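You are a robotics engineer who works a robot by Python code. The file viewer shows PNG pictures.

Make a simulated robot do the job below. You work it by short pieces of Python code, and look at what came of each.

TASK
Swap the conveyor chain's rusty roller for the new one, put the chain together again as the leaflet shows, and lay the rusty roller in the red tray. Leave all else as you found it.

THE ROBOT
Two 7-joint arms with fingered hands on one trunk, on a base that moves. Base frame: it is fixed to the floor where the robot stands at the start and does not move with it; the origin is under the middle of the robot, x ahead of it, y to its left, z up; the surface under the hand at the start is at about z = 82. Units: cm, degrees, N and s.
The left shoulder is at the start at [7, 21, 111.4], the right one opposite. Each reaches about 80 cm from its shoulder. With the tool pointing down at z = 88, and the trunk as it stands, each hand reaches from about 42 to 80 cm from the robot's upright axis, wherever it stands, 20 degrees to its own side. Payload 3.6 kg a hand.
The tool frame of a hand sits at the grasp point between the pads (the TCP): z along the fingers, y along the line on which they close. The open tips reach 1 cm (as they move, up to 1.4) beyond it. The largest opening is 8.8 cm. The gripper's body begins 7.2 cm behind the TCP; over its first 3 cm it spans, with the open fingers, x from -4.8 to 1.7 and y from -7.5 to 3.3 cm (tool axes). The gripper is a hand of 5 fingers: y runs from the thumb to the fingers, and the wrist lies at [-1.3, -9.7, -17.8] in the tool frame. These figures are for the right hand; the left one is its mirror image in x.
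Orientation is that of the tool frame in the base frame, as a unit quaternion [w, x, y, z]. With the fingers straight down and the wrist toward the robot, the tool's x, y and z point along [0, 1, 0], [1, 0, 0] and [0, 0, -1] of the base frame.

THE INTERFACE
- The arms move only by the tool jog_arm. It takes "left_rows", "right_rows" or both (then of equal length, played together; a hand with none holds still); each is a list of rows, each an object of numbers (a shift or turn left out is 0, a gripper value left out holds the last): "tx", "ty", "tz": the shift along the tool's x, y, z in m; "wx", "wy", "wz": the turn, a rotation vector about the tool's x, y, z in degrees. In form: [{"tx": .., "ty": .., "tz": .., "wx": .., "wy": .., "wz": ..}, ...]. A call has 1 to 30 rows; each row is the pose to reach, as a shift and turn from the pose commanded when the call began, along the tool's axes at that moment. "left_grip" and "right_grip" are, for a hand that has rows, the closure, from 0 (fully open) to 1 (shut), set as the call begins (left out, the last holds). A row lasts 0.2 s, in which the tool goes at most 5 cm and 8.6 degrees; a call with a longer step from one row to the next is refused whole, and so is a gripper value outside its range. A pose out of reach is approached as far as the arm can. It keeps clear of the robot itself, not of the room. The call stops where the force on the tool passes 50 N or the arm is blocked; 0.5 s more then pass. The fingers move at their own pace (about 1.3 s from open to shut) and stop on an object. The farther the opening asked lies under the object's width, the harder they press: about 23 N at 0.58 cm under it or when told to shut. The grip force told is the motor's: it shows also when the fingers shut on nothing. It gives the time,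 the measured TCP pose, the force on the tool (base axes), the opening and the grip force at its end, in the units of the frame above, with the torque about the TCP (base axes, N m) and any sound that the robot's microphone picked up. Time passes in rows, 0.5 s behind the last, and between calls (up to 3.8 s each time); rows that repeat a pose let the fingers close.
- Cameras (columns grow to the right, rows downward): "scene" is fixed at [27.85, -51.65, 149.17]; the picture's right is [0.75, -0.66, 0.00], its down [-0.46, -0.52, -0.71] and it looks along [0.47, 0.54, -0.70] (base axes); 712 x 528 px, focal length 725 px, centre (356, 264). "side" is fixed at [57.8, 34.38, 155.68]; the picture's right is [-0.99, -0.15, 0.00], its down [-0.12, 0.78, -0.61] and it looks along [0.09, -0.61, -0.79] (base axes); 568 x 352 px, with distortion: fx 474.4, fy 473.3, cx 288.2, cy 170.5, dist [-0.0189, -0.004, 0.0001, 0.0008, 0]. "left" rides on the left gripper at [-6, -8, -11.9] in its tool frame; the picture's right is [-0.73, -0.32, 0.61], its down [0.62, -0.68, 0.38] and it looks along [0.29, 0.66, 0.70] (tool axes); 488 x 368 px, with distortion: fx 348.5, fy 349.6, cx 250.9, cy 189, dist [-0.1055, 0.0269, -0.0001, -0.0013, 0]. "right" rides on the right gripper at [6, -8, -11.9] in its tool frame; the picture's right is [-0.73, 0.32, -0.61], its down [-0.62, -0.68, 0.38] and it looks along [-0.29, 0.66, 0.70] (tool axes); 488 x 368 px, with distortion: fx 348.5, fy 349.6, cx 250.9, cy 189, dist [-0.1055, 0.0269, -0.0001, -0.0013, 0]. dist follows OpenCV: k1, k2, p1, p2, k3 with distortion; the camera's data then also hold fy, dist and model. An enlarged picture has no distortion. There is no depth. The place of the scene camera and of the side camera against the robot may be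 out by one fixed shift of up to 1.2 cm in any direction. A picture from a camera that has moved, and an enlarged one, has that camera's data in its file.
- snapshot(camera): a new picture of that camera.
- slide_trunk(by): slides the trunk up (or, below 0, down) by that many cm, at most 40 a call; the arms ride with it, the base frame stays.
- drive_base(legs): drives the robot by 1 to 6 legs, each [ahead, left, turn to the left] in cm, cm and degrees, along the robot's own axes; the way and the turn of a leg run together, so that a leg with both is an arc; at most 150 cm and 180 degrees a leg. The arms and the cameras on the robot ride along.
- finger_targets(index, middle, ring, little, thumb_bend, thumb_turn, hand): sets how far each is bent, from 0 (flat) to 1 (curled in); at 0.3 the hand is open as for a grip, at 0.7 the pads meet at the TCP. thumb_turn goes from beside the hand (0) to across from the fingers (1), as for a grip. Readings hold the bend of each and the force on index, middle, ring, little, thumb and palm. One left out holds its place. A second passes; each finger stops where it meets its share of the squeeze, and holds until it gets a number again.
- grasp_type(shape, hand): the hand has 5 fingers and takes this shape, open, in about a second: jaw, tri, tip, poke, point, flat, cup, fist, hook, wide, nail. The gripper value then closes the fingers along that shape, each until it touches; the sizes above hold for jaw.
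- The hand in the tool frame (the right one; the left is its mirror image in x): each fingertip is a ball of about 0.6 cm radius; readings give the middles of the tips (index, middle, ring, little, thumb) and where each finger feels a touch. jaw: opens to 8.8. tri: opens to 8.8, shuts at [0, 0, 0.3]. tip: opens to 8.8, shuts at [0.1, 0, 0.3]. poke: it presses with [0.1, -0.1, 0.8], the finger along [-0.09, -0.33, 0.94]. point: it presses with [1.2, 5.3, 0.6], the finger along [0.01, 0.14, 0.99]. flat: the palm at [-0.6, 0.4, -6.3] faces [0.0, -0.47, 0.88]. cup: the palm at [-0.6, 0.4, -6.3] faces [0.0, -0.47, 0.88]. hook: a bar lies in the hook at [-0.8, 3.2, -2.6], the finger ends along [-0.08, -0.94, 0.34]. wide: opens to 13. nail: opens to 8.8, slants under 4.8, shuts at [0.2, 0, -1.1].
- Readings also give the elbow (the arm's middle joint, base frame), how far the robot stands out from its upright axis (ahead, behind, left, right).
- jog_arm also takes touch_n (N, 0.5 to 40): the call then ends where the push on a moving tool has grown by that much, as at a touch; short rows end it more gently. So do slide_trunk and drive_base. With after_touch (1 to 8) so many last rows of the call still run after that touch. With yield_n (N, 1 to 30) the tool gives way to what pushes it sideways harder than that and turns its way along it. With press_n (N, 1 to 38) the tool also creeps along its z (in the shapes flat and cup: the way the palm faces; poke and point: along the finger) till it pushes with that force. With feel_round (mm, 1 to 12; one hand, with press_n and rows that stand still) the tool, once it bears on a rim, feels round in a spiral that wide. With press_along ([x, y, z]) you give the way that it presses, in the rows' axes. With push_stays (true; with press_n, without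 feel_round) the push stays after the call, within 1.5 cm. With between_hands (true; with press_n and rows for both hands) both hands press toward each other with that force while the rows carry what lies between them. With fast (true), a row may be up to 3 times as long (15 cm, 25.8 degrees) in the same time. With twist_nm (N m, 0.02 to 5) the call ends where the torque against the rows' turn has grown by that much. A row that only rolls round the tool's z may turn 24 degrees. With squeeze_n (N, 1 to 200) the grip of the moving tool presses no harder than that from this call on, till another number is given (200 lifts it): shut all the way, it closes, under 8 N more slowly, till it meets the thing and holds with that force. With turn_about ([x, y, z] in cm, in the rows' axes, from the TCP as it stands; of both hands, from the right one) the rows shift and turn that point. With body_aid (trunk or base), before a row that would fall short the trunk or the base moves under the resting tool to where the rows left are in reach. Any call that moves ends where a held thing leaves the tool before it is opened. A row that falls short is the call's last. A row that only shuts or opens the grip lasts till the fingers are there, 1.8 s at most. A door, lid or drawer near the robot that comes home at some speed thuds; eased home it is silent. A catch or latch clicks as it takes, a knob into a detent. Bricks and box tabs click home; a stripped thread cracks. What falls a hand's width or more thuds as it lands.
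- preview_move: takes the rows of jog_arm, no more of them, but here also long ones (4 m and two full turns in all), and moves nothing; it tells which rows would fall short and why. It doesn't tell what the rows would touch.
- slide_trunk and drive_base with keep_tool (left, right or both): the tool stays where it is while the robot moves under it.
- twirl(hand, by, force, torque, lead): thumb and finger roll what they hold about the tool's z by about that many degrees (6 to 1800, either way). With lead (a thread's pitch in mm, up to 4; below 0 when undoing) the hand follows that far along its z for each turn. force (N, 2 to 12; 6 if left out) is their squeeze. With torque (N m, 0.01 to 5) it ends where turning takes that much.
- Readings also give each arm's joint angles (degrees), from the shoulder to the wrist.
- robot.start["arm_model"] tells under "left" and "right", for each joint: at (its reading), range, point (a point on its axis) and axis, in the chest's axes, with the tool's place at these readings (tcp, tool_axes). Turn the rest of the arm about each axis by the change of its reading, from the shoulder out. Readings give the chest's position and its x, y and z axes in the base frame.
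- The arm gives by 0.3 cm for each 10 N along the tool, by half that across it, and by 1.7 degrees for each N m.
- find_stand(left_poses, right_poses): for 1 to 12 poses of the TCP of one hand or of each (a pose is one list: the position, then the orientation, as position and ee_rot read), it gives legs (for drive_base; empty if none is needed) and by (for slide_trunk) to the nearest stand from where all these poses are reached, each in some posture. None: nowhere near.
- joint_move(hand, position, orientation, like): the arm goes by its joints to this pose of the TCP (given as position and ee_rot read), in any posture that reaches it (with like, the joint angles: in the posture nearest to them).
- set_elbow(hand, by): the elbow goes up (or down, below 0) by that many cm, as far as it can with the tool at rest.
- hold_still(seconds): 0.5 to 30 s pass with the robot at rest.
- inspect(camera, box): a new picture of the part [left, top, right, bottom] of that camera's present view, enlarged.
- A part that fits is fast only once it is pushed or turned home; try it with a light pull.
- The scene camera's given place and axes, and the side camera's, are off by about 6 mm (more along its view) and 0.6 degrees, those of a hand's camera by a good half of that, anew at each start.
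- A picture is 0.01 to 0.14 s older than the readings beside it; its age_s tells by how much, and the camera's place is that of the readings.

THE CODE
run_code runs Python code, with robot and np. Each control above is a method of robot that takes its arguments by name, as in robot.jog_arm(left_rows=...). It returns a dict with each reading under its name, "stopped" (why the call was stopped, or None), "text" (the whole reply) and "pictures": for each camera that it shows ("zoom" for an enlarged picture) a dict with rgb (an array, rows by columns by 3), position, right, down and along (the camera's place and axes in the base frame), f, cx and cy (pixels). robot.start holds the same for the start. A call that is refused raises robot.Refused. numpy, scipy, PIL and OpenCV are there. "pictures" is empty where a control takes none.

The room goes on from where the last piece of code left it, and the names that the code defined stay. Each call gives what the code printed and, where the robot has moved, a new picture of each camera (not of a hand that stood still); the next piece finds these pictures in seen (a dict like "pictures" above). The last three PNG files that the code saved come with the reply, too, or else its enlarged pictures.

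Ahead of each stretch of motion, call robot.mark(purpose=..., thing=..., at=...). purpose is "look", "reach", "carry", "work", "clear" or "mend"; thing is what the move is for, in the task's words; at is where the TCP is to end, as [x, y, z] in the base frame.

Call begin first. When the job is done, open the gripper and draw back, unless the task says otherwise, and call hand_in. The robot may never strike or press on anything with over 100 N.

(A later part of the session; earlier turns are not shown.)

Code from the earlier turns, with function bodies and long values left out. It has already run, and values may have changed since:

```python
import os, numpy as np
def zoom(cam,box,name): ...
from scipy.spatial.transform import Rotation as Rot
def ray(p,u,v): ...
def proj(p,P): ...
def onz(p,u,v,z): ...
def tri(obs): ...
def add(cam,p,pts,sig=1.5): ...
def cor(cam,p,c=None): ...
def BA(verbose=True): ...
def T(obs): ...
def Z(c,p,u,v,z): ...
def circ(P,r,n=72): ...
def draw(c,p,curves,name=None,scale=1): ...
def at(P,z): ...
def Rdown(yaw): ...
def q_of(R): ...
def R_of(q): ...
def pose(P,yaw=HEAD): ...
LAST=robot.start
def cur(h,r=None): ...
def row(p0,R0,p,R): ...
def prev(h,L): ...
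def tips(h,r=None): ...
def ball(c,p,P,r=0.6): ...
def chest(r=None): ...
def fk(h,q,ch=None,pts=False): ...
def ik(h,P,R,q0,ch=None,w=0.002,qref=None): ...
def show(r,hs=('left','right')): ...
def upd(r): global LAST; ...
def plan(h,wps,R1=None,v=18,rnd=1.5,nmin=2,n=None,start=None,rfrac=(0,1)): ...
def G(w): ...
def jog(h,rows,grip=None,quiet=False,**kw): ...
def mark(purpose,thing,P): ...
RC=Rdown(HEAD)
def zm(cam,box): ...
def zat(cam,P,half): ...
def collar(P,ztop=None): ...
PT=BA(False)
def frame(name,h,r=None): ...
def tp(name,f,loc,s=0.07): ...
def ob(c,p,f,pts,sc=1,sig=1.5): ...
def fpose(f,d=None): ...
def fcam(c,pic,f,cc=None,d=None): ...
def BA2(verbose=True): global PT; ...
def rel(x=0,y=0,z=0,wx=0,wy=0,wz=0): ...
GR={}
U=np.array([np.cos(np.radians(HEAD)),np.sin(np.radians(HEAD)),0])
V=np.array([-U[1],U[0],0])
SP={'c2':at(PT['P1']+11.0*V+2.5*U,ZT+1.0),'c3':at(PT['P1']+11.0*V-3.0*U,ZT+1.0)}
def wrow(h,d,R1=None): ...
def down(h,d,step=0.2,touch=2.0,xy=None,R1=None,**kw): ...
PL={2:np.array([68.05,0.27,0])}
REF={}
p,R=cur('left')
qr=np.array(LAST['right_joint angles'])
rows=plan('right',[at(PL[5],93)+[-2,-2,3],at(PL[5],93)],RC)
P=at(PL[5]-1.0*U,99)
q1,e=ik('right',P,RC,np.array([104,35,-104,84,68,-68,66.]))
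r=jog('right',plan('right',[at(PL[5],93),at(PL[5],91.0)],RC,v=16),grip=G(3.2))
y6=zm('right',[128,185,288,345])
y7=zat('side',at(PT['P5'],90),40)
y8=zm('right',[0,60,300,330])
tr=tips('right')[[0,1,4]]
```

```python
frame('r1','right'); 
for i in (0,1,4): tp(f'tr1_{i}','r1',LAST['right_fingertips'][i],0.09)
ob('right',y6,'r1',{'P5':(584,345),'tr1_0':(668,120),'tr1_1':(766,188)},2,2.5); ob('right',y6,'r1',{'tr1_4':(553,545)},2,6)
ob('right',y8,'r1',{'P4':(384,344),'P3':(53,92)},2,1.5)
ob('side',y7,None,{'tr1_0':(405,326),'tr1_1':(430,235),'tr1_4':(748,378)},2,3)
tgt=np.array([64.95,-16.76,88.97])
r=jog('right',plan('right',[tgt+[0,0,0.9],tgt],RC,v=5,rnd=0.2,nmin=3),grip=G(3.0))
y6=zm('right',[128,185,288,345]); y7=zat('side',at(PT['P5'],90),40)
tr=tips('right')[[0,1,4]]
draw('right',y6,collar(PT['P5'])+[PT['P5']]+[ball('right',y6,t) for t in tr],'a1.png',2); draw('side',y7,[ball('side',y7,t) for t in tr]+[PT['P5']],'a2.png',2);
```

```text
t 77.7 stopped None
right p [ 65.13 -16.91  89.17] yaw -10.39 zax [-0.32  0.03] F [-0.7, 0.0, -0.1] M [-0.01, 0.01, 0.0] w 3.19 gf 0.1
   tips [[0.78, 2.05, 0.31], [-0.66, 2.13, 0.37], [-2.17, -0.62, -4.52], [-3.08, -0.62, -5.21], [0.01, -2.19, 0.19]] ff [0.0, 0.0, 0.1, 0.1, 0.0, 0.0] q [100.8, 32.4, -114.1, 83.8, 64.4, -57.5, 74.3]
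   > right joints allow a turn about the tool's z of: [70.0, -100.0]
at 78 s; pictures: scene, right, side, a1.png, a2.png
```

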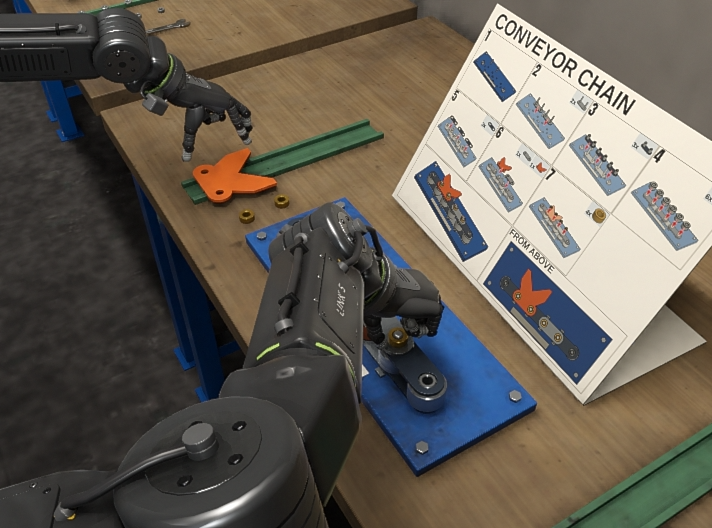

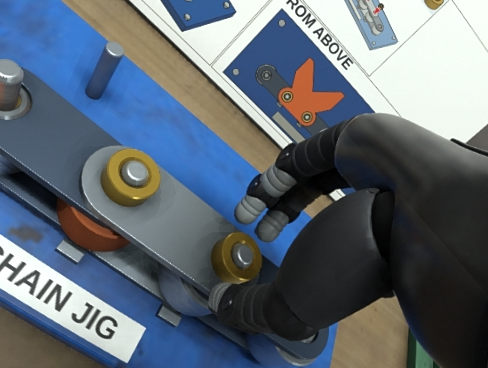

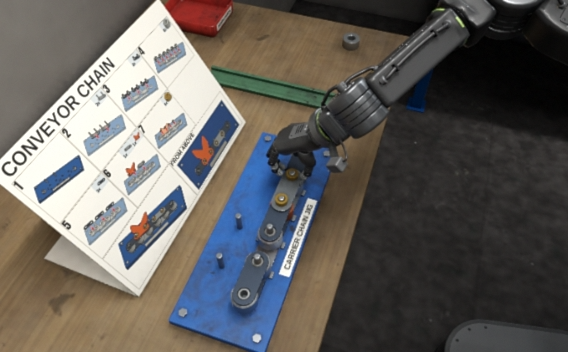

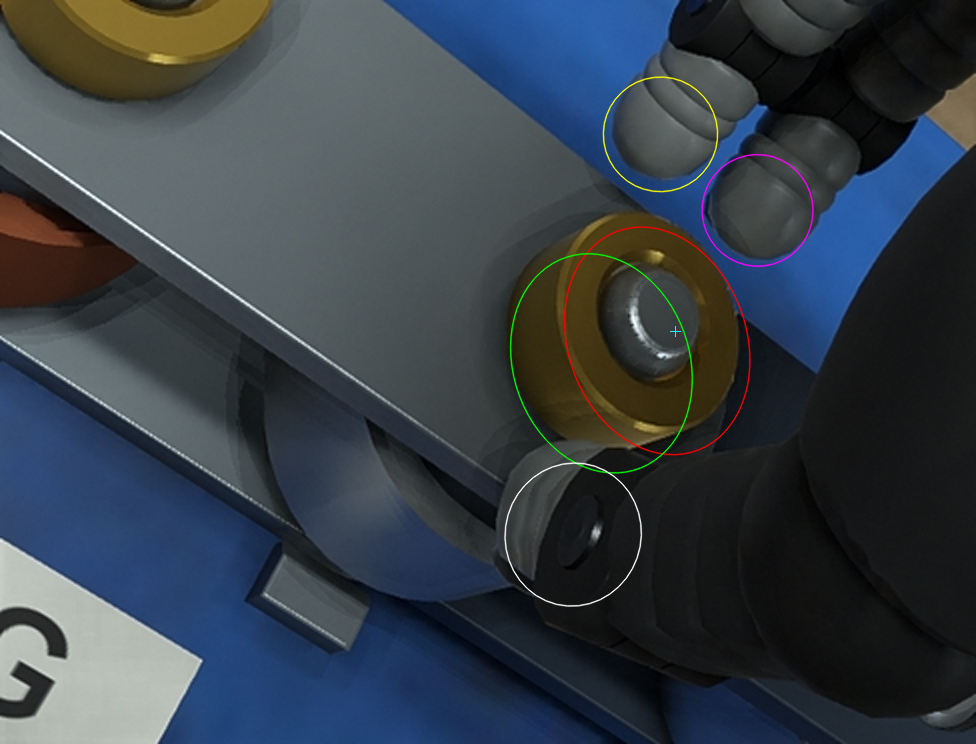

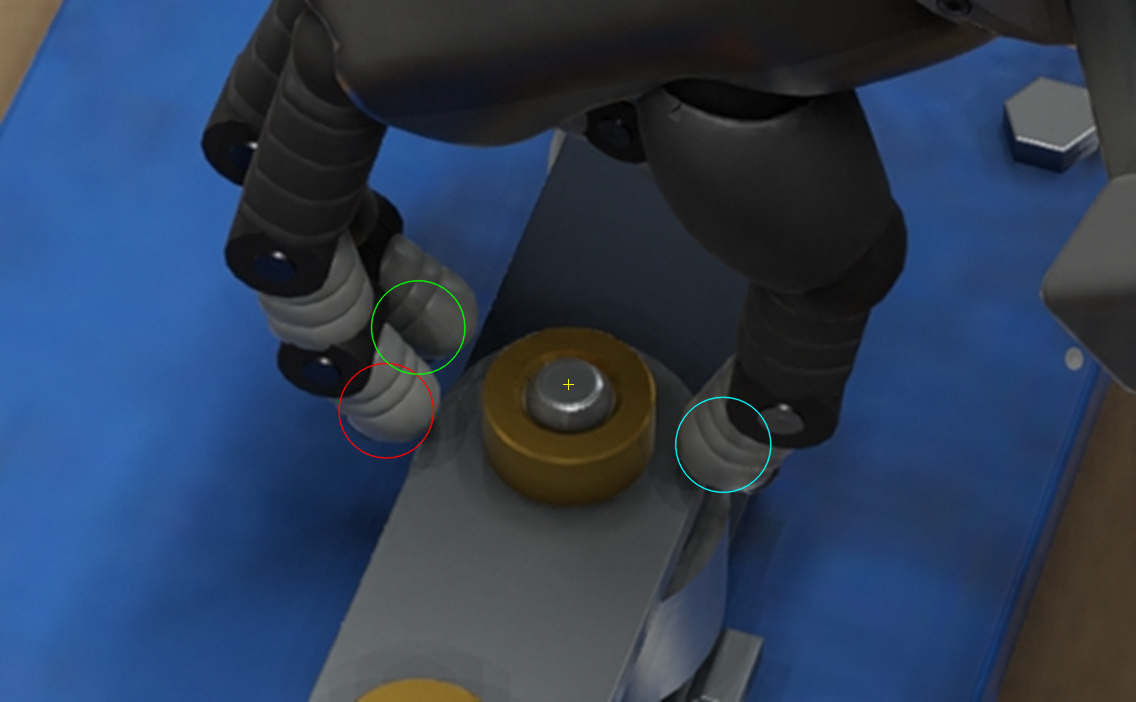

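```python
def meas(h,r=None):
    r=LAST if r is None else r
    return np.array(r[h+'_position']),R_of(r[h+'_ee_rot'])
CMD={'right':(np.array([65.10,-16.84,89.19]),Rdown(-10.3)),'left':(np.array([69.82,26.08,89.40]),Rdown(-9.6))}
def cur(h,r=None): return (CMD[h][0].copy(),CMD[h][1].copy()) if r is None else meas(h,r)
def app(p,R,w): return p+R@np.array([w.get('tx',0),w.get('ty',0),w.get('tz',0)])*100, R@Rot.from_rotvec(np.radians([w.get('wx',0),w.get('wy',0),w.get('wz',0)])).as_matrix()
def track(h,rows,r,free=True):
    p0,R0=CMD[h]; pm,Rm=meas(h,r); st=r['stopped']
    if st is None and free:
        p,R=app(p0,R0,rows[-1])
        if np.linalg.norm(pm-p)>0.6: print('!! off the commanded pose by',pm-p)
        if np.linalg.norm(np.array(r[h+'_contact_force']))<3.5:
            g=0.15; p=p+g*(pm-p); R=R@Rot.from_rotvec(g*Rot.from_matrix(R.T@Rm).as_rotvec()).as_matrix()
    elif st is not None and "row's line" in st:
        pts=[(p0,R0)]+[app(p0,R0,w) for w in rows]; best=None
        for (a,Ra),(b,Rb) in zip(pts[:-1],pts[1:]):
            t=np.clip((pm-a)@(b-a)/max((b-a)@(b-a),1e-9),0,1); q=a+t*(b-a)
            if best is None or np.linalg.norm(q-pm)<best[0]: best=(np.linalg.norm(q-pm),q,Rb)
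        p,R=best[1:]
    else: p,R=pm,Rm
    CMD[h]=(p,R)
def jog(h,rows,grip=None,quiet=False,**kw):
    a={h+'_rows':rows}
    if grip is not None: a[h+'_grip']=grip
    r=upd(robot.jog_arm(**a,**kw)); track(h,rows,r,free=not any(k in kw for k in('press_n','yield_n')))
    if not quiet or r['stopped']: show(r,[h])
    return r
def show(r,hs=('left','right')):
    print('t',r['time'],'stopped',r['stopped'])
    for h in hs:
        p,R=meas(h,r); yaw=np.degrees(np.arctan2(R[1,1],R[0,1])); pc,Rc=CMD[h]
        print(h,'p',p,'yaw %.2f'%yaw,'zax',(R[:,2]*57.3)[:2],'| cmd',pc,'yaw %.2f'%np.degrees(np.arctan2(Rc[1,1],Rc[0,1])),'| F',r[h+'_contact_force'],'M',r[h+'_moment'],'w',r[h+'_gripper_width'],'gf',r[h+'_grasp_force'])
        print('   tips',[r[h+'_fingertips'][i] for i in(0,1,4)],'ff',r[h+'_finger forces'],'q',r[h+'_joint angles'])
    for l in r['text'].split('\n'):
        k=l.split(':')[0]
        if k not in robot.start and l.strip() and 'joints allow' not in l and not l.startswith('stopped'): print('   >',l)
def tips(h,r=None):
    r=LAST if r is None else r
    p,R=meas(h,r); return p+np.array(r[h+'_fingertips'])@R.T
def to(h,P,R1=None): p,R=cur(h); return row(p,R,P,R if R1 is None else R1)
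r=jog('right',[to('right',[65.03,-16.71,88.98],RC)])
r=jog('right',[rel()]*4,grip=1.0,squeeze_n=21)
y6=zm('right',[128,185,288,345]); y7=zat('side',at(PT['P5'],90),40)
draw('right',y6,[],'a1.png',2); draw('side',y7,[],'a2.png',2);
```

```text
t 78.3 stopped None
right p [ 65.   -16.87  88.95] yaw -9.98 zax [-0.31  0.19] | cmd [ 65.03 -16.73  88.98] yaw -10.02 | F [0.5, -0.8, -0.2] M [0.03, 0.01, -0.02] w 3.19 gf 0.0
   tips [[0.78, 2.05, 0.31], [-0.66, 2.13, 0.37], [0.01, -2.19, 0.19]] ff [0.0, 0.0, 0.0, 0.0, 0.0, 0.0] q [100.6, 32.5, -114.2, 84.0, 64.2, -57.2, 74.2]
t 80.3 stopped None
right p [ 64.87 -16.62  88.95] yaw -9.98 zax [-0.31  0.19] | cmd [ 65.   -16.72  88.97] yaw -10.02 | F [1.2, 1.0, 0.1] M [-0.03, 0.02, -0.01] w 1.67 gf 14.5
   tips [[0.73, 1.29, 0.3], [-0.8, 1.25, 0.34], [0.12, -1.4, 0.21]] ff [5.4, 7.3, 0.0, 0.0, 11.7, 0.0] q [100.6, 32.5, -114.1, 84.1, 64.2, -57.3, 74.2]
   > left_mean force: [0.09, -0.05, 0.0]
   > right_mean force: [0.3, 0.22, 0.02]
   > right_touch: [[0.5, 0.82, 0.33], [-0.72, 1.04, 0.3], -, -, [0.01, -0.98, 0.21]]
at 80 s; pictures: scene, right, side, a1.png, a2.png
```

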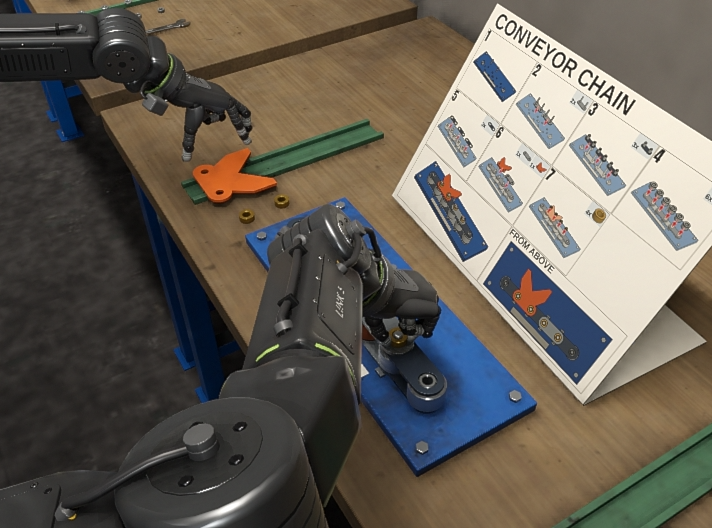

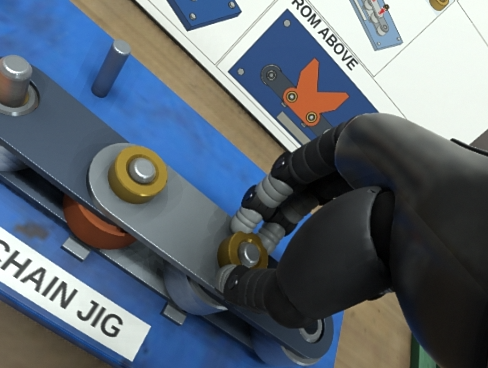

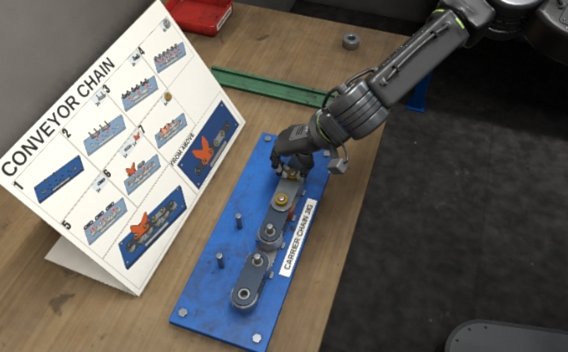

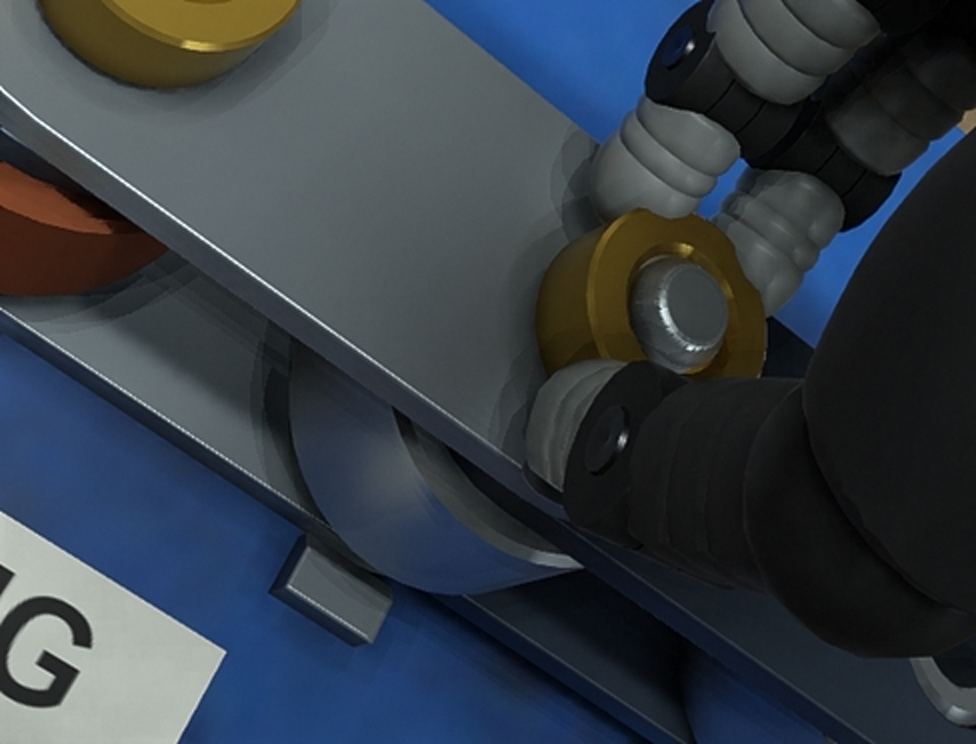

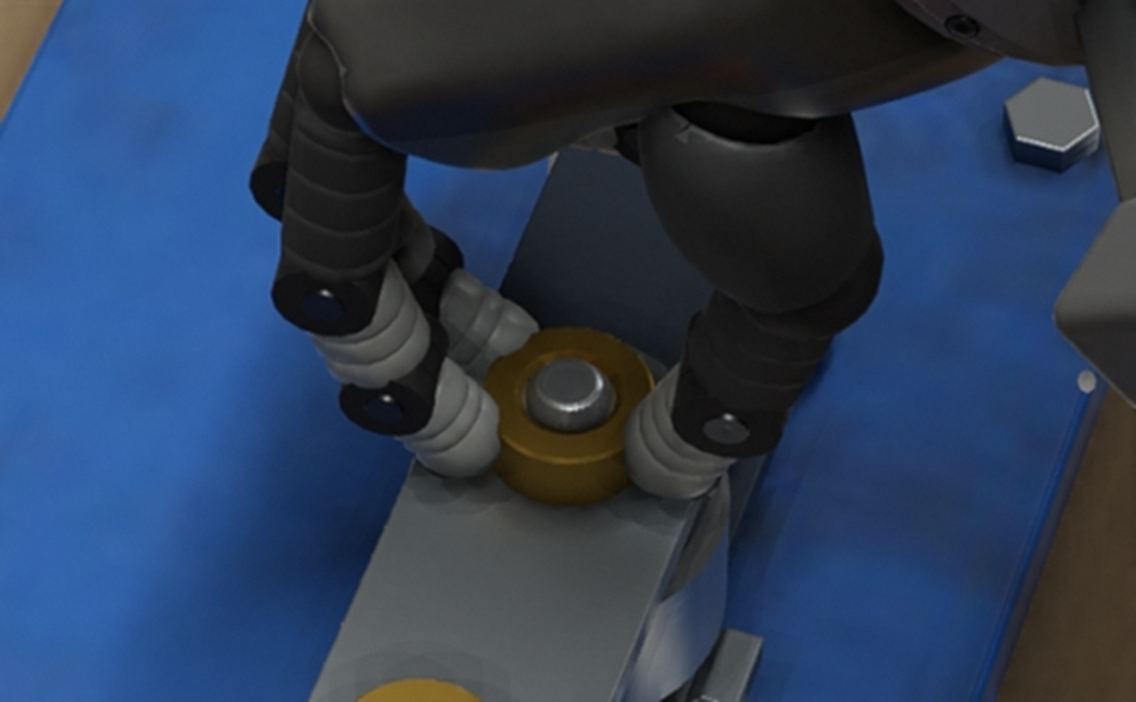

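```python
GR['c5_pick']=cur('right'); REF['c5_pick']=(y6,LAST)
SP['c5']=at(PL[6]-10.5*V+2.5*U,83.1); SP['c4']=at(PL[6]-10.5*V-3.0*U,83.1)
def held(h,r,wmin=0.9): return r['stopped'] is None and r[h+'_gripper_width']>wmin and r[h+'_finger forces'][4]>3 and max(r[h+'_finger forces'][:2])>2
mark('work','right collar of the grey plate',cur('right')[0]+[0,0,1.8])
r=jog('right',[wrow('right',[0,0,z]) for z in (0.3,0.65,1.0,1.4,1.8)],touch_n=16)
if held('right',r) and 'pop' in r['text']:
    tgt=SP['c5']; mark('carry','right collar of the grey plate',tgt)
    p,R=cur('right')
    r=jog('right',plan('right',[at(p,92.3),at(PL[6]-3.5*V+1.5*U,91.5),tgt+[0,0.5,5],tgt+[0,0,0.8]],RC,v=20,rnd=1.2),squeeze_n=9)
y6=zm('right',[128,185,288,345]); y7=zat('side',cur('right')[0],40)
draw('right',y6,[],'a1.png',2); draw('side',y7,[],'a2.png',2);
```

```text
t 81.9 stopped None
right p [ 64.92 -16.72  90.88] yaw -9.98 zax [0.1  0.24] | cmd [ 64.99 -16.72  90.79] yaw -10.01 | F [0.0, 0.0, -0.6] M [0.0, 0.01, -0.01] w 1.47 gf 14.8
   tips [[0.66, 1.18, 0.2], [-0.8, 1.25, 0.34], [-0.07, -1.28, 0.14]] ff [4.2, 8.9, 0.0, 0.0, 12.7, 0.1] q [102.1, 33.2, -113.2, 84.9, 65.0, -58.6, 73.3]
   > right_touch: [[0.55, 0.81, 0.18], [-0.73, 1.06, 0.32], -, -, [-0.24, -0.97, 0.17]]
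   > heard: pop
t 84.1 stopped None
right p [ 64.82 -33.38  83.78] yaw -9.98 zax [0.1  0.24] | cmd [ 64.7  -33.19  83.88] yaw -10.02 | F [-0.2, 0.0, 0.4] M [-0.01, 0.01, 0.0] w 1.79 gf 8.8
   tips [[0.75, 1.23, 0.33], [-0.71, 1.32, 0.3], [0.03, -1.4, 0.17]] ff [2.0, 6.6, 0.0, 0.0, 7.7, 0.0] q [95.6, 49.0, -117.5, 78.4, 66.0, -41.5, 56.6]
   > right_touch: [[0.51, 0.86, 0.19], [-0.64, 1.04, 0.37], -, -, [-0.09, -1.07, 0.19]]
at 84 s; pictures: scene, right, side, a1.png, a2.png
```

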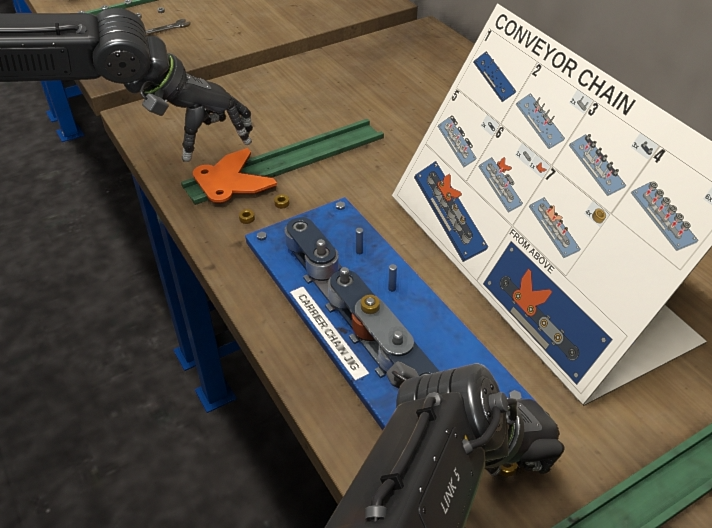

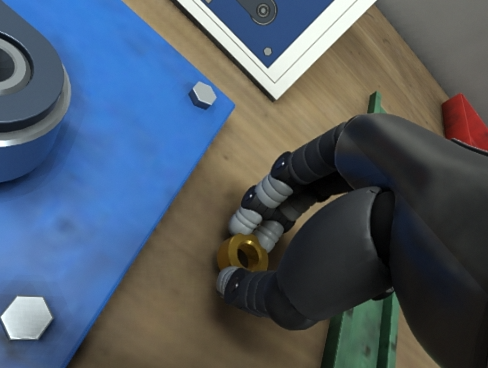

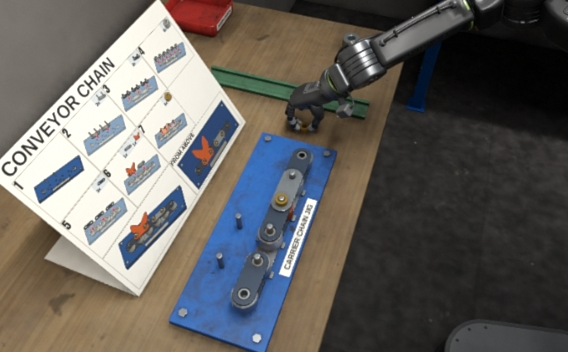

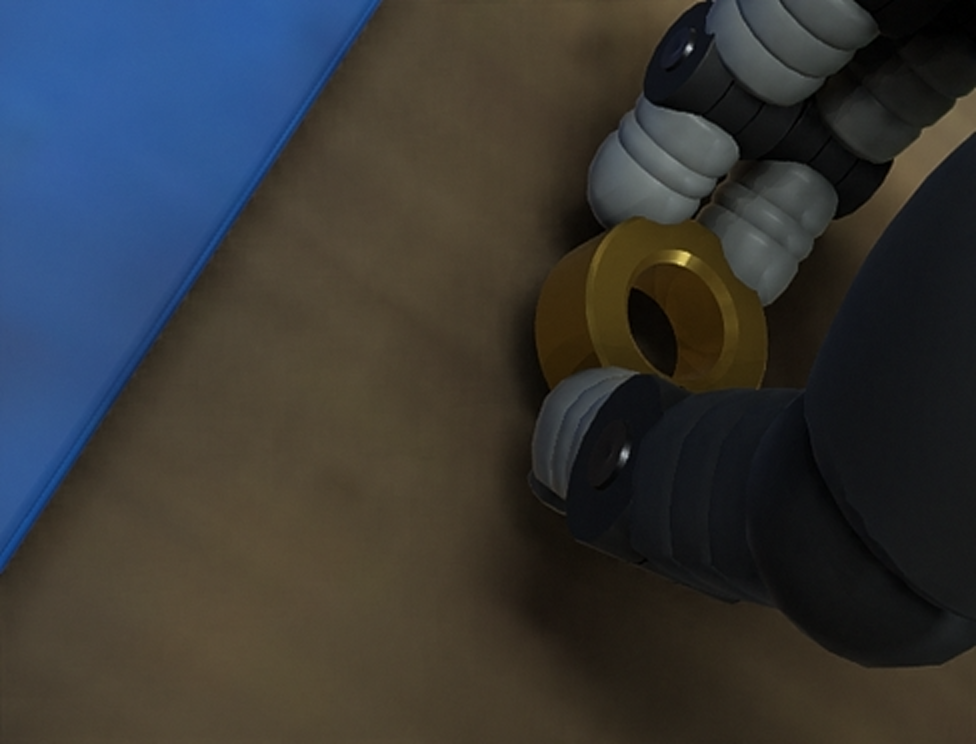

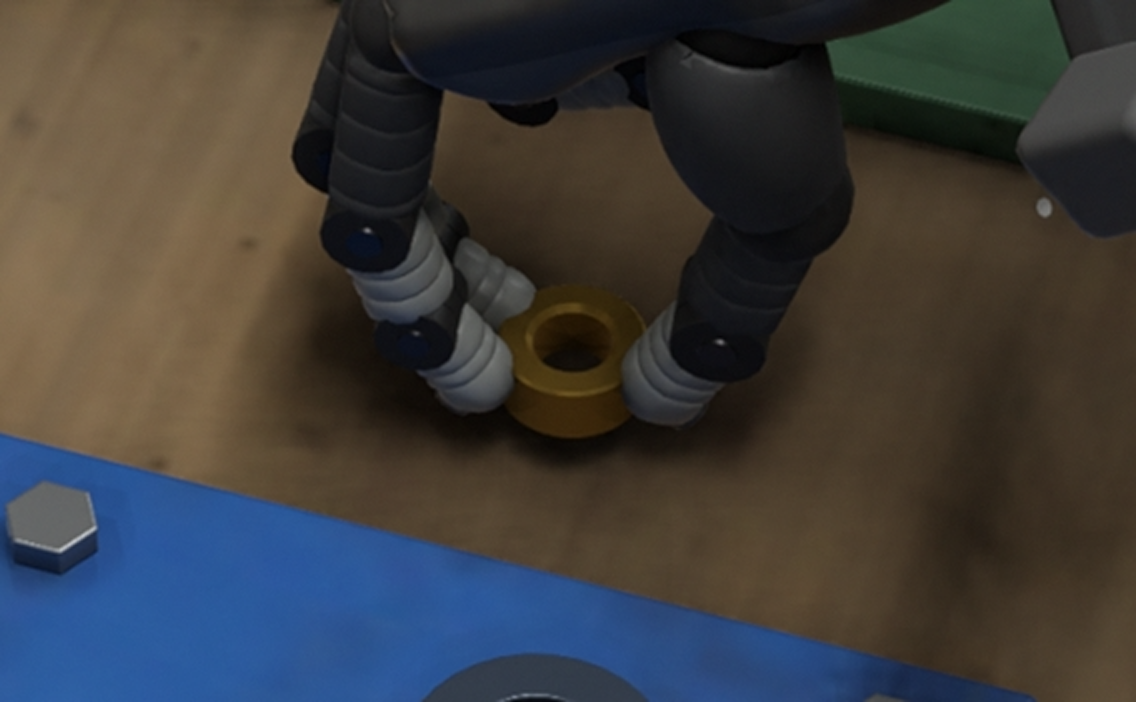

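```python
r=down('right',1.2,0.2)
GR['c5_set']=cur('right'); p,R=cur('right')
mark('clear','right collar of the grey plate',p+[0,0,3])
r=jog('right',[rel(),rel(z=-0.05)],grip=G(3.1),quiet=True,squeeze_n=200)
tgt=at(PL[4]-0.03*U,88.98)
mark('reach','left collar of the grey plate',tgt)
r=jog('right',plan('right',[p+[0,0,4],at(p+3*V-1*U,91.3),at(PL[5],93),tgt+[0,0,3.2],tgt+[0,0,1.5],tgt],RC,v=17,rnd=0.9))
y6=zm('right',[128,185,288,345]); y7=zat('side',cur('right')[0],40)
draw('right',y6,collar(PT['P4']),'a1.png',2); draw('side',y7,[],'a2.png',2);
```

```text
t 86.0 stopped stopped in row 6 (right hand): the force on the tool changed by as much as was asked; the commanded pose now lies on the row's line, as far along as the tool got
right p [ 64.77 -33.27  82.89] yaw -9.98 zax [0.1  0.24] | cmd [ 64.7  -33.19  82.89] yaw -10.02 | F [0.9, -0.5, 0.9] M [0.01, -0.01, 0.03] w 1.73 gf 9.0
   tips [[0.75, 1.23, 0.33], [-0.71, 1.32, 0.3], [0.03, -1.4, 0.17]] ff [1.7, 6.2, 0.2, 0.0, 7.2, 0.0] q [94.4, 48.9, -117.3, 78.1, 64.8, -40.7, 57.4]
   > right_touch: [[0.48, 0.9, 0.26], [-0.51, 0.96, 0.26], -, -, [-0.17, -0.96, 0.18]]
t 91.2 stopped None
right p [ 65.98 -11.    89.14] yaw -10.14 zax [0. 0.] | cmd [ 66.01 -11.04  89.  ] yaw -10.05 | F [0.8, 0.3, 0.2] M [-0.01, -0.01, -0.01] w 3.16 gf 0.1
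   tips [[0.74, 2.1, 0.3], [-0.68, 2.24, 0.21], [-0.02, -2.21, 0.27]] ff [0.0, 0.0, 0.1, 0.0, 0.0, 0.0] q [98.6, 23.5, -112.1, 78.0, 64.1, -59.8, 76.9]
at 91 s; pictures: scene, right, side, a1.png, a2.png
```

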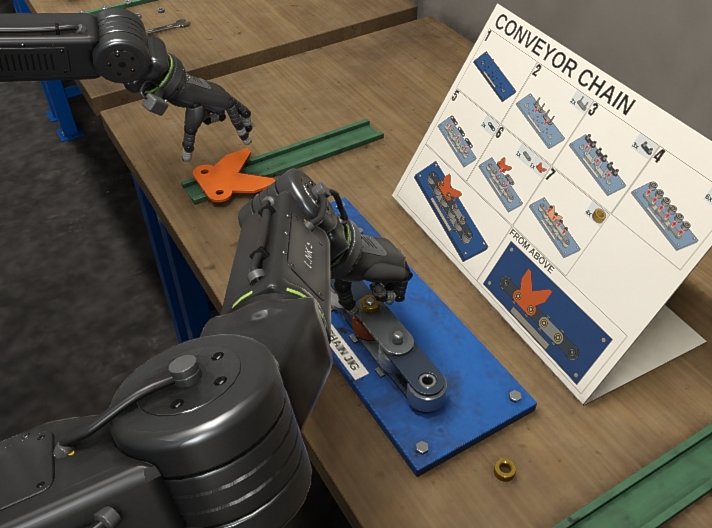

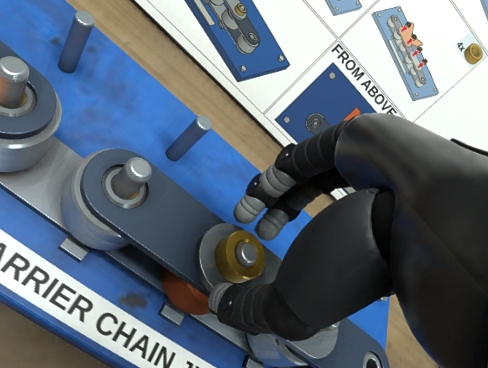

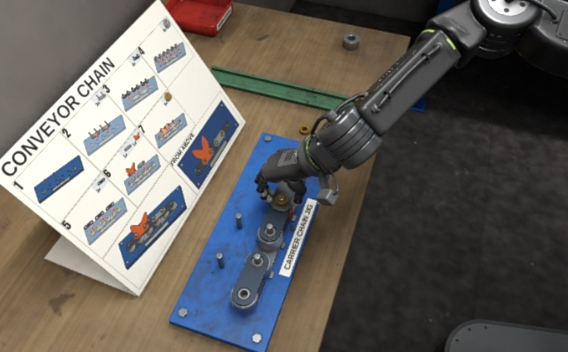

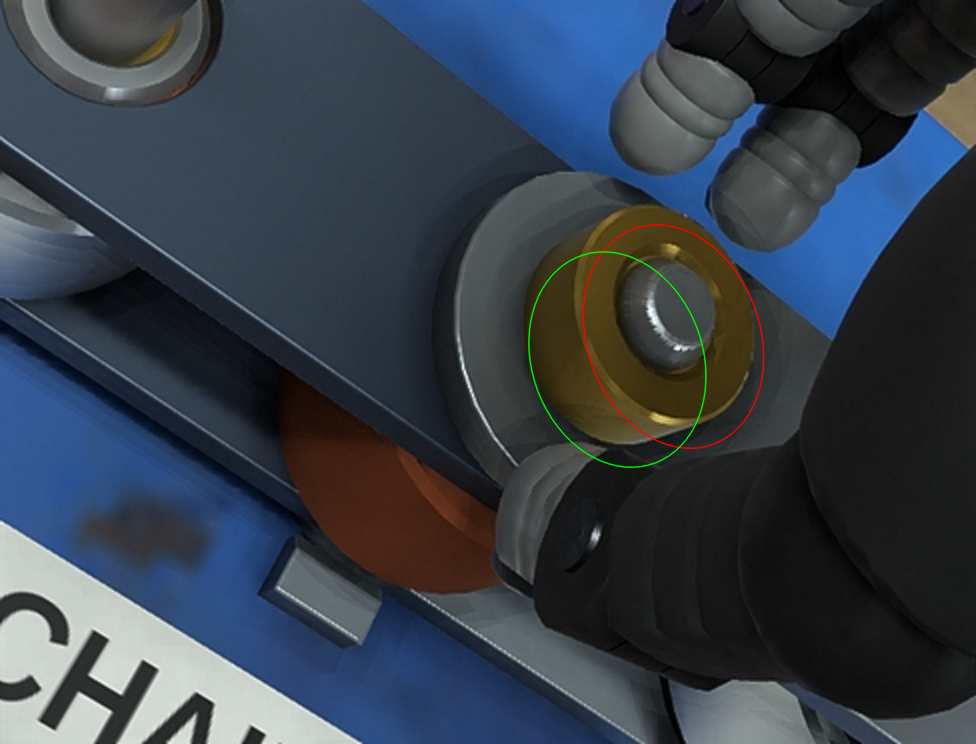

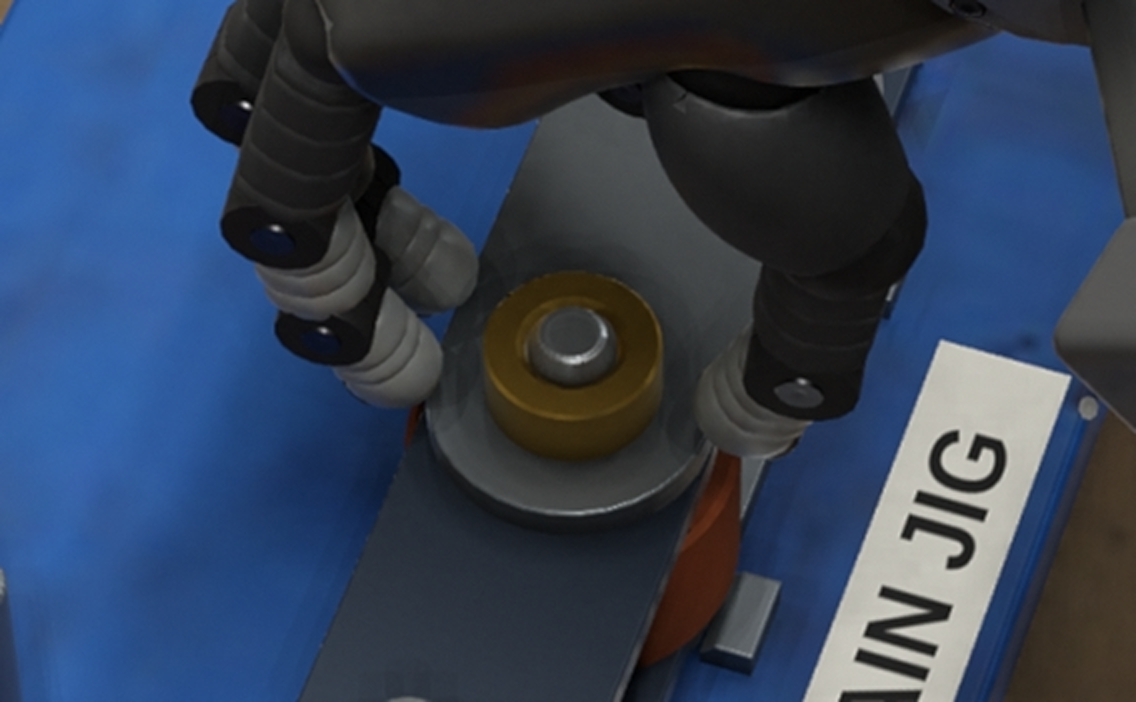

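```python
r=jog('right',[rel(x=0.04,y=0.04)]*4,grip=1.0,squeeze_n=21)
GR['c4_pick']=cur('right')
if held('right',r):
    mark('work','left collar of the grey plate',cur('right')[0]+[0,0,1.8])
    r=jog('right',[wrow('right',[0,0,z]) for z in (0.3,0.65,1.0,1.4,1.8)],touch_n=16)
    if held('right',r) and 'pop' in r['text']:
        tgt=at(SP['c4'],82.95); mark('carry','left collar of the grey plate',tgt)
        p,R=cur('right')
        r=jog('right',plan('right',[at(p,92.5),at(PL[6]-3.5*V-2*U,91.5),tgt+[0,0.5,5],tgt+[0,0,0.7]],RC,v=20,rnd=1.2),squeeze_n=9)
        if held('right',r): r=down('right',1.1,0.2); GR['c4_set']=cur('right')
y6=zm('right',[128,185,288,345]); y7=zat('side',cur('right')[0],40)
draw('right',y6,[],'a1.png',2); draw('side',y7,[],'a2.png',2);
```

```text
t 93.1 stopped None
right p [ 66.13 -10.96  89.07] yaw -10.14 zax [ 0.16 -0.01] | cmd [ 66.07 -11.    89.01] yaw -10.06 | F [1.7, 1.5, -0.7] M [0.01, -0.01, 0.02] w 1.51 gf 14.3
   tips [[0.69, 1.13, 0.37], [-0.72, 1.3, 0.32], [0.07, -1.4, 0.2]] ff [7.2, 6.5, 0.1, 0.0, 11.7, 0.1] q [98.5, 23.4, -112.1, 77.9, 64.0, -59.7, 77.0]
   > left_mean force: [0.0, -0.32, 0.32]
   > right_mean force: [1.57, 0.69, 0.22]
   > right_touch: [[0.5, 0.76, 0.32], [-0.75, 0.85, 0.34], -, -, [-0.02, -0.98, 0.21]]
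t 94.7 stopped stopped in row 5 (right hand): the held thing left the tool; the commanded pose is now the measured one
right p [ 66.09 -10.91  90.39] yaw -10.14 zax [0. 0.] | cmd [ 66.09 -10.91  90.39] yaw -10.14 | F [0.3, -0.3, -0.9] M [0.0, 0.0, -0.02] w 0.0 gf 10.2
   tips [[0.81, 0.4, 0.38], [-0.71, 0.51, 0.4], [-0.01, -0.61, 0.3]] ff [0.0, 0.1, 0.0, 0.0, 0.0, 0.1] q [100.7, 23.4, -112.9, 78.5, 66.1, -60.1, 76.5]
at 95 s; pictures: scene, right, side, a1.png, a2.png
```

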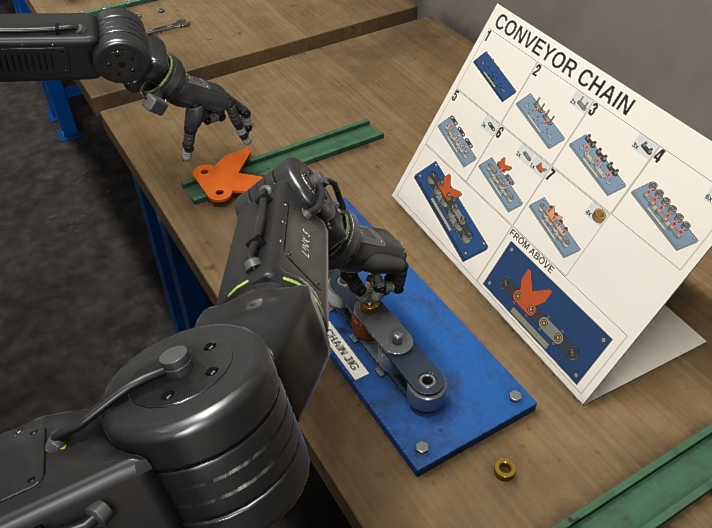

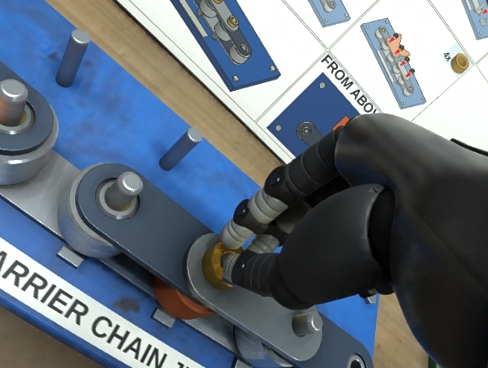

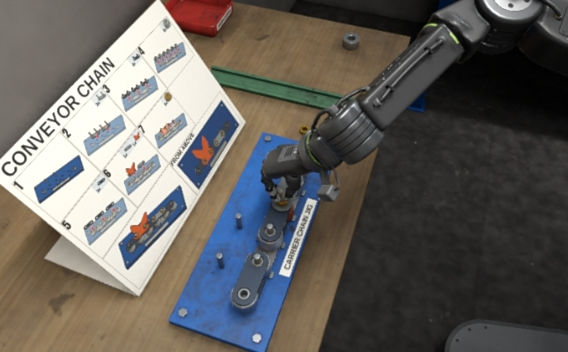

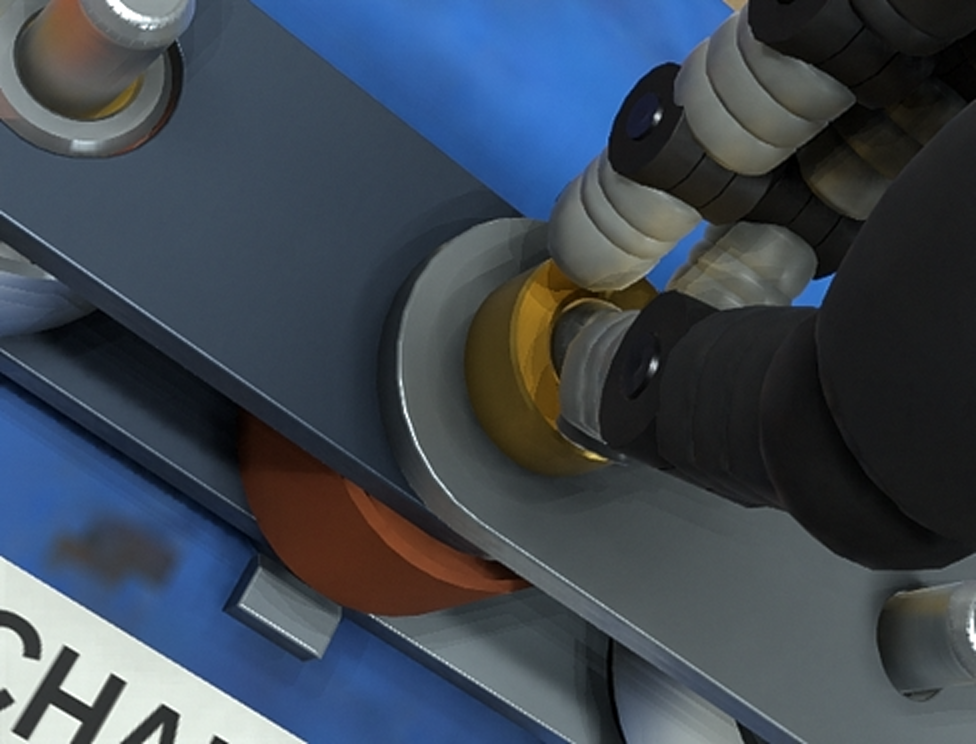

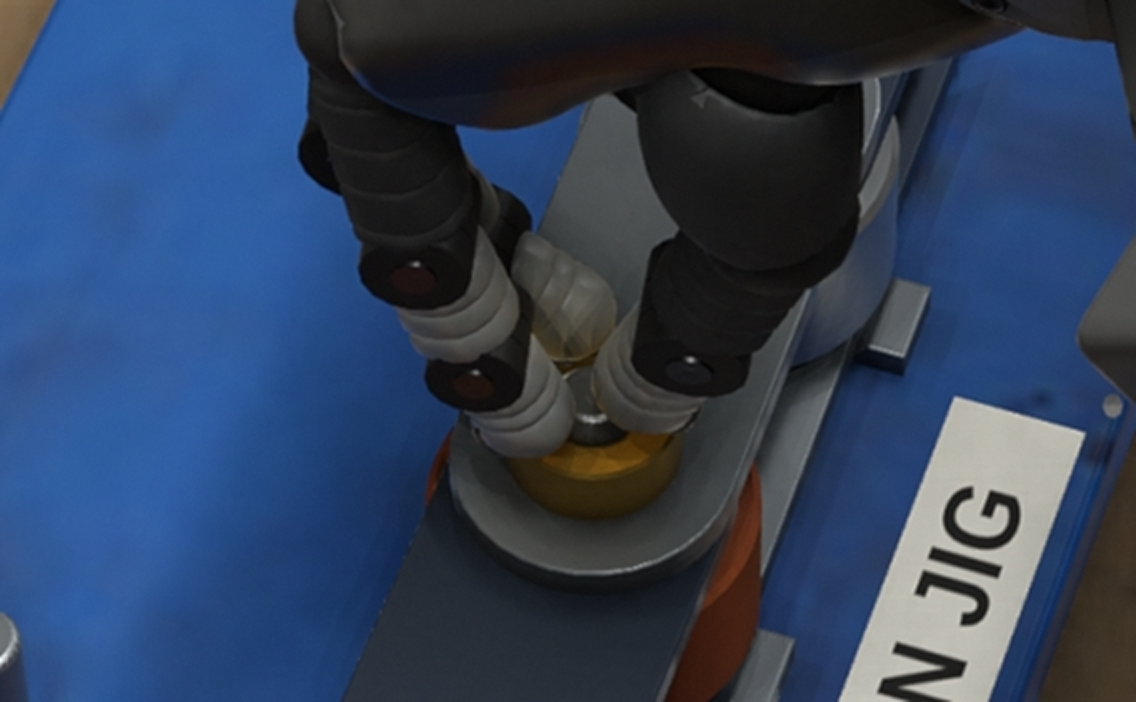

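```python
tgt=np.array([66.1,-10.99,88.84])
mark('mend','left collar of the grey plate',tgt)
r=jog('right',[rel(z=-0.05),rel(z=-0.05)]+plan('right',[tgt],RC,v=4),grip=G(2.9),squeeze_n=200)
r=jog('right',[rel()]*6,grip=1.0)
y6=zm('right',[128,185,288,345]); y7=zat('side',cur('right')[0],40)
draw('right',y6,[],'a1.png',2); draw('side',y7,[],'a2.png',2);
```

```text
t 97.2 stopped None
right p [ 66.08 -10.96  88.8 ] yaw -10.14 zax [0.09 0.07] | cmd [ 66.1  -10.99  88.83] yaw -10.05 | F [-0.3, -0.3, -0.4] M [0.02, 0.03, 0.0] w 2.77 gf 0.0
   tips [[0.82, 2.01, 0.34], [-0.79, 2.12, 0.23], [-0.01, -2.08, 0.35]] ff [0.1, 0.0, 0.0, 0.0, 0.1, 0.1] q [99.0, 23.3, -113.1, 78.0, 64.5, -59.1, 77.3]
t 98.8 stopped None
right p [ 66.1  -10.91  88.88] yaw -10.07 zax [0.25 0.06] | cmd [ 66.1  -10.99  88.83] yaw -10.05 | F [-0.3, 2.6, 2.7] M [0.03, -0.14, 0.01] w 1.68 gf 23.3
   tips [[0.79, 1.51, 0.41], [-0.82, 1.25, 0.04], [0.05, -1.39, 0.19]] ff [13.4, 6.6, 0.1, 0.0, 18.9, 0.0] q [99.0, 23.3, -113.1, 78.1, 64.3, -59.0, 77.6]
   > left_mean force: [-0.01, 0.3, 0.15]
   > right_mean force: [0.41, 0.44, 2.48]
   > right_touch: [[0.55, 1.53, 1.02], [-0.71, 0.9, 0.23], -, -, [-0.03, -0.97, 0.21]]
at 99 s; pictures: scene, right, side, a1.png, a2.png
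```

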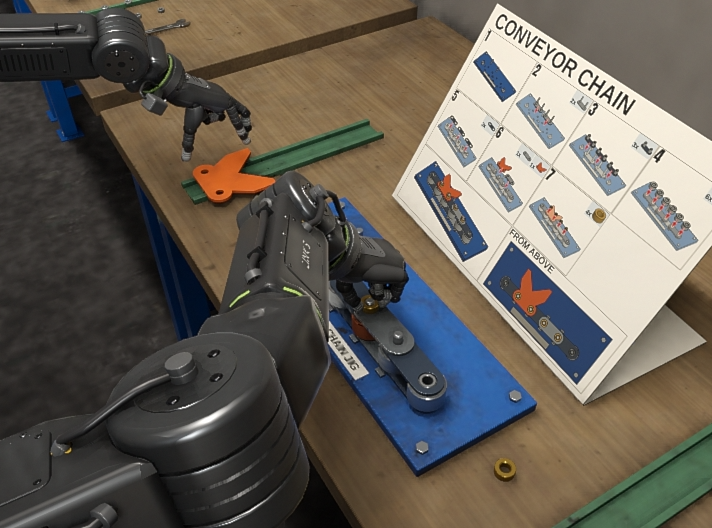

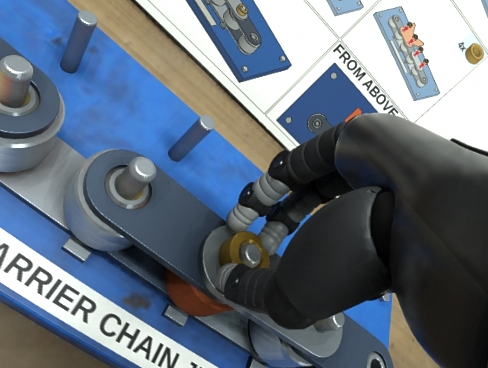

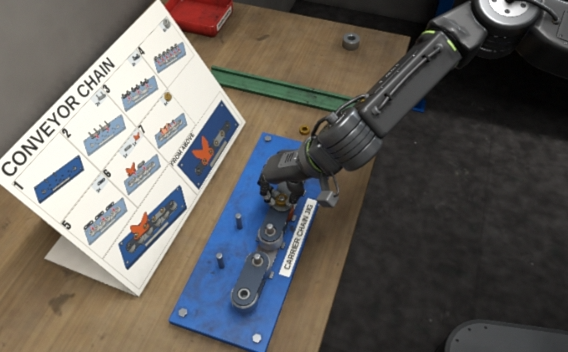

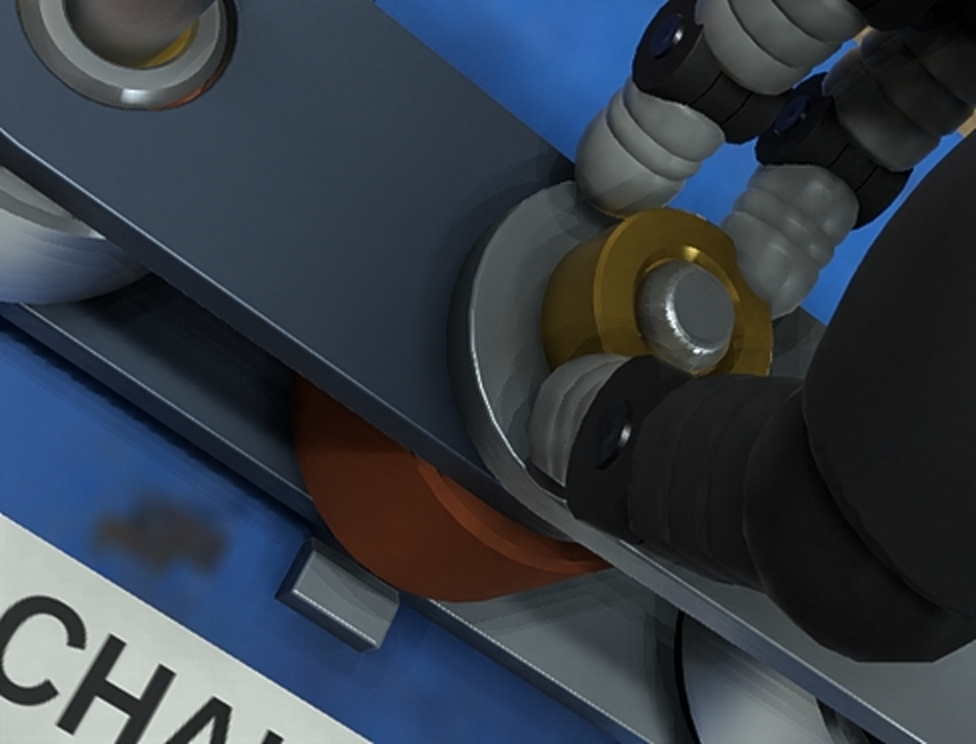

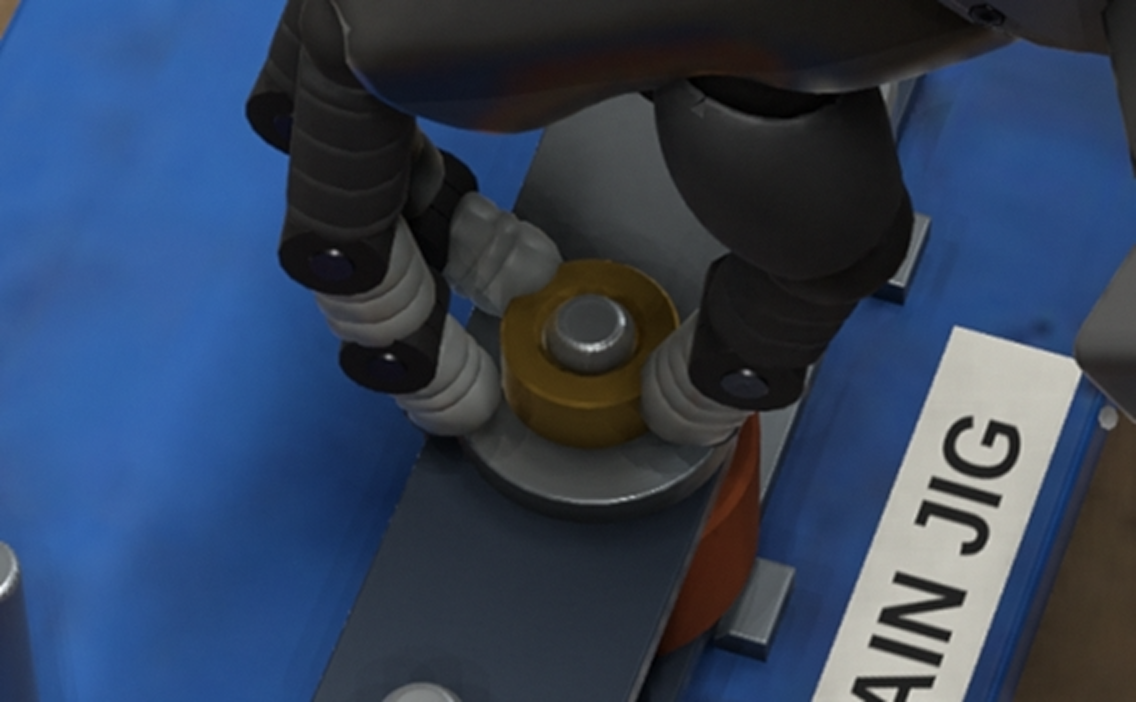

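```python
r=jog('right',[rel(z=-0.05),rel(z=-0.11)],grip=G(2.6),quiet=True)
r=jog('right',[rel()]*6,grip=1.0)
y6=zm('right',[128,185,288,345]); y7=zat('side',cur('right')[0],40)
draw('right',y6,[],'a1.png',2); draw('side',y7,[],'a2.png',2);
```

```text
t 102.6 stopped None
right p [ 66.02 -10.7   88.96] yaw -9.82 zax [0. 0.] | cmd [ 66.09 -11.01  88.94] yaw -10.04 | F [1.6, 7.4, 0.1] M [-0.03, -0.05, 0.09] w 1.07 gf 22.9
   tips [[0.59, 0.77, 0.37], [-1.34, 1.24, 0.31], [0.14, -1.09, 0.14]] ff [11.1, 10.8, 0.0, 0.0, 18.6, 0.1] q [99.1, 23.2, -112.9, 78.2, 64.6, -59.0, 77.2]
   > left_mean force: [0.07, -0.05, -0.06]
   > right_mean force: [0.55, 1.82, 1.28]
   > right_touch: [[0.43, 0.7, 0.32], [-1.21, 0.86, 0.33], -, -, [-0.01, -0.84, 0.2]]
at 103 s; pictures: scene, right, side, a1.png, a2.png
```

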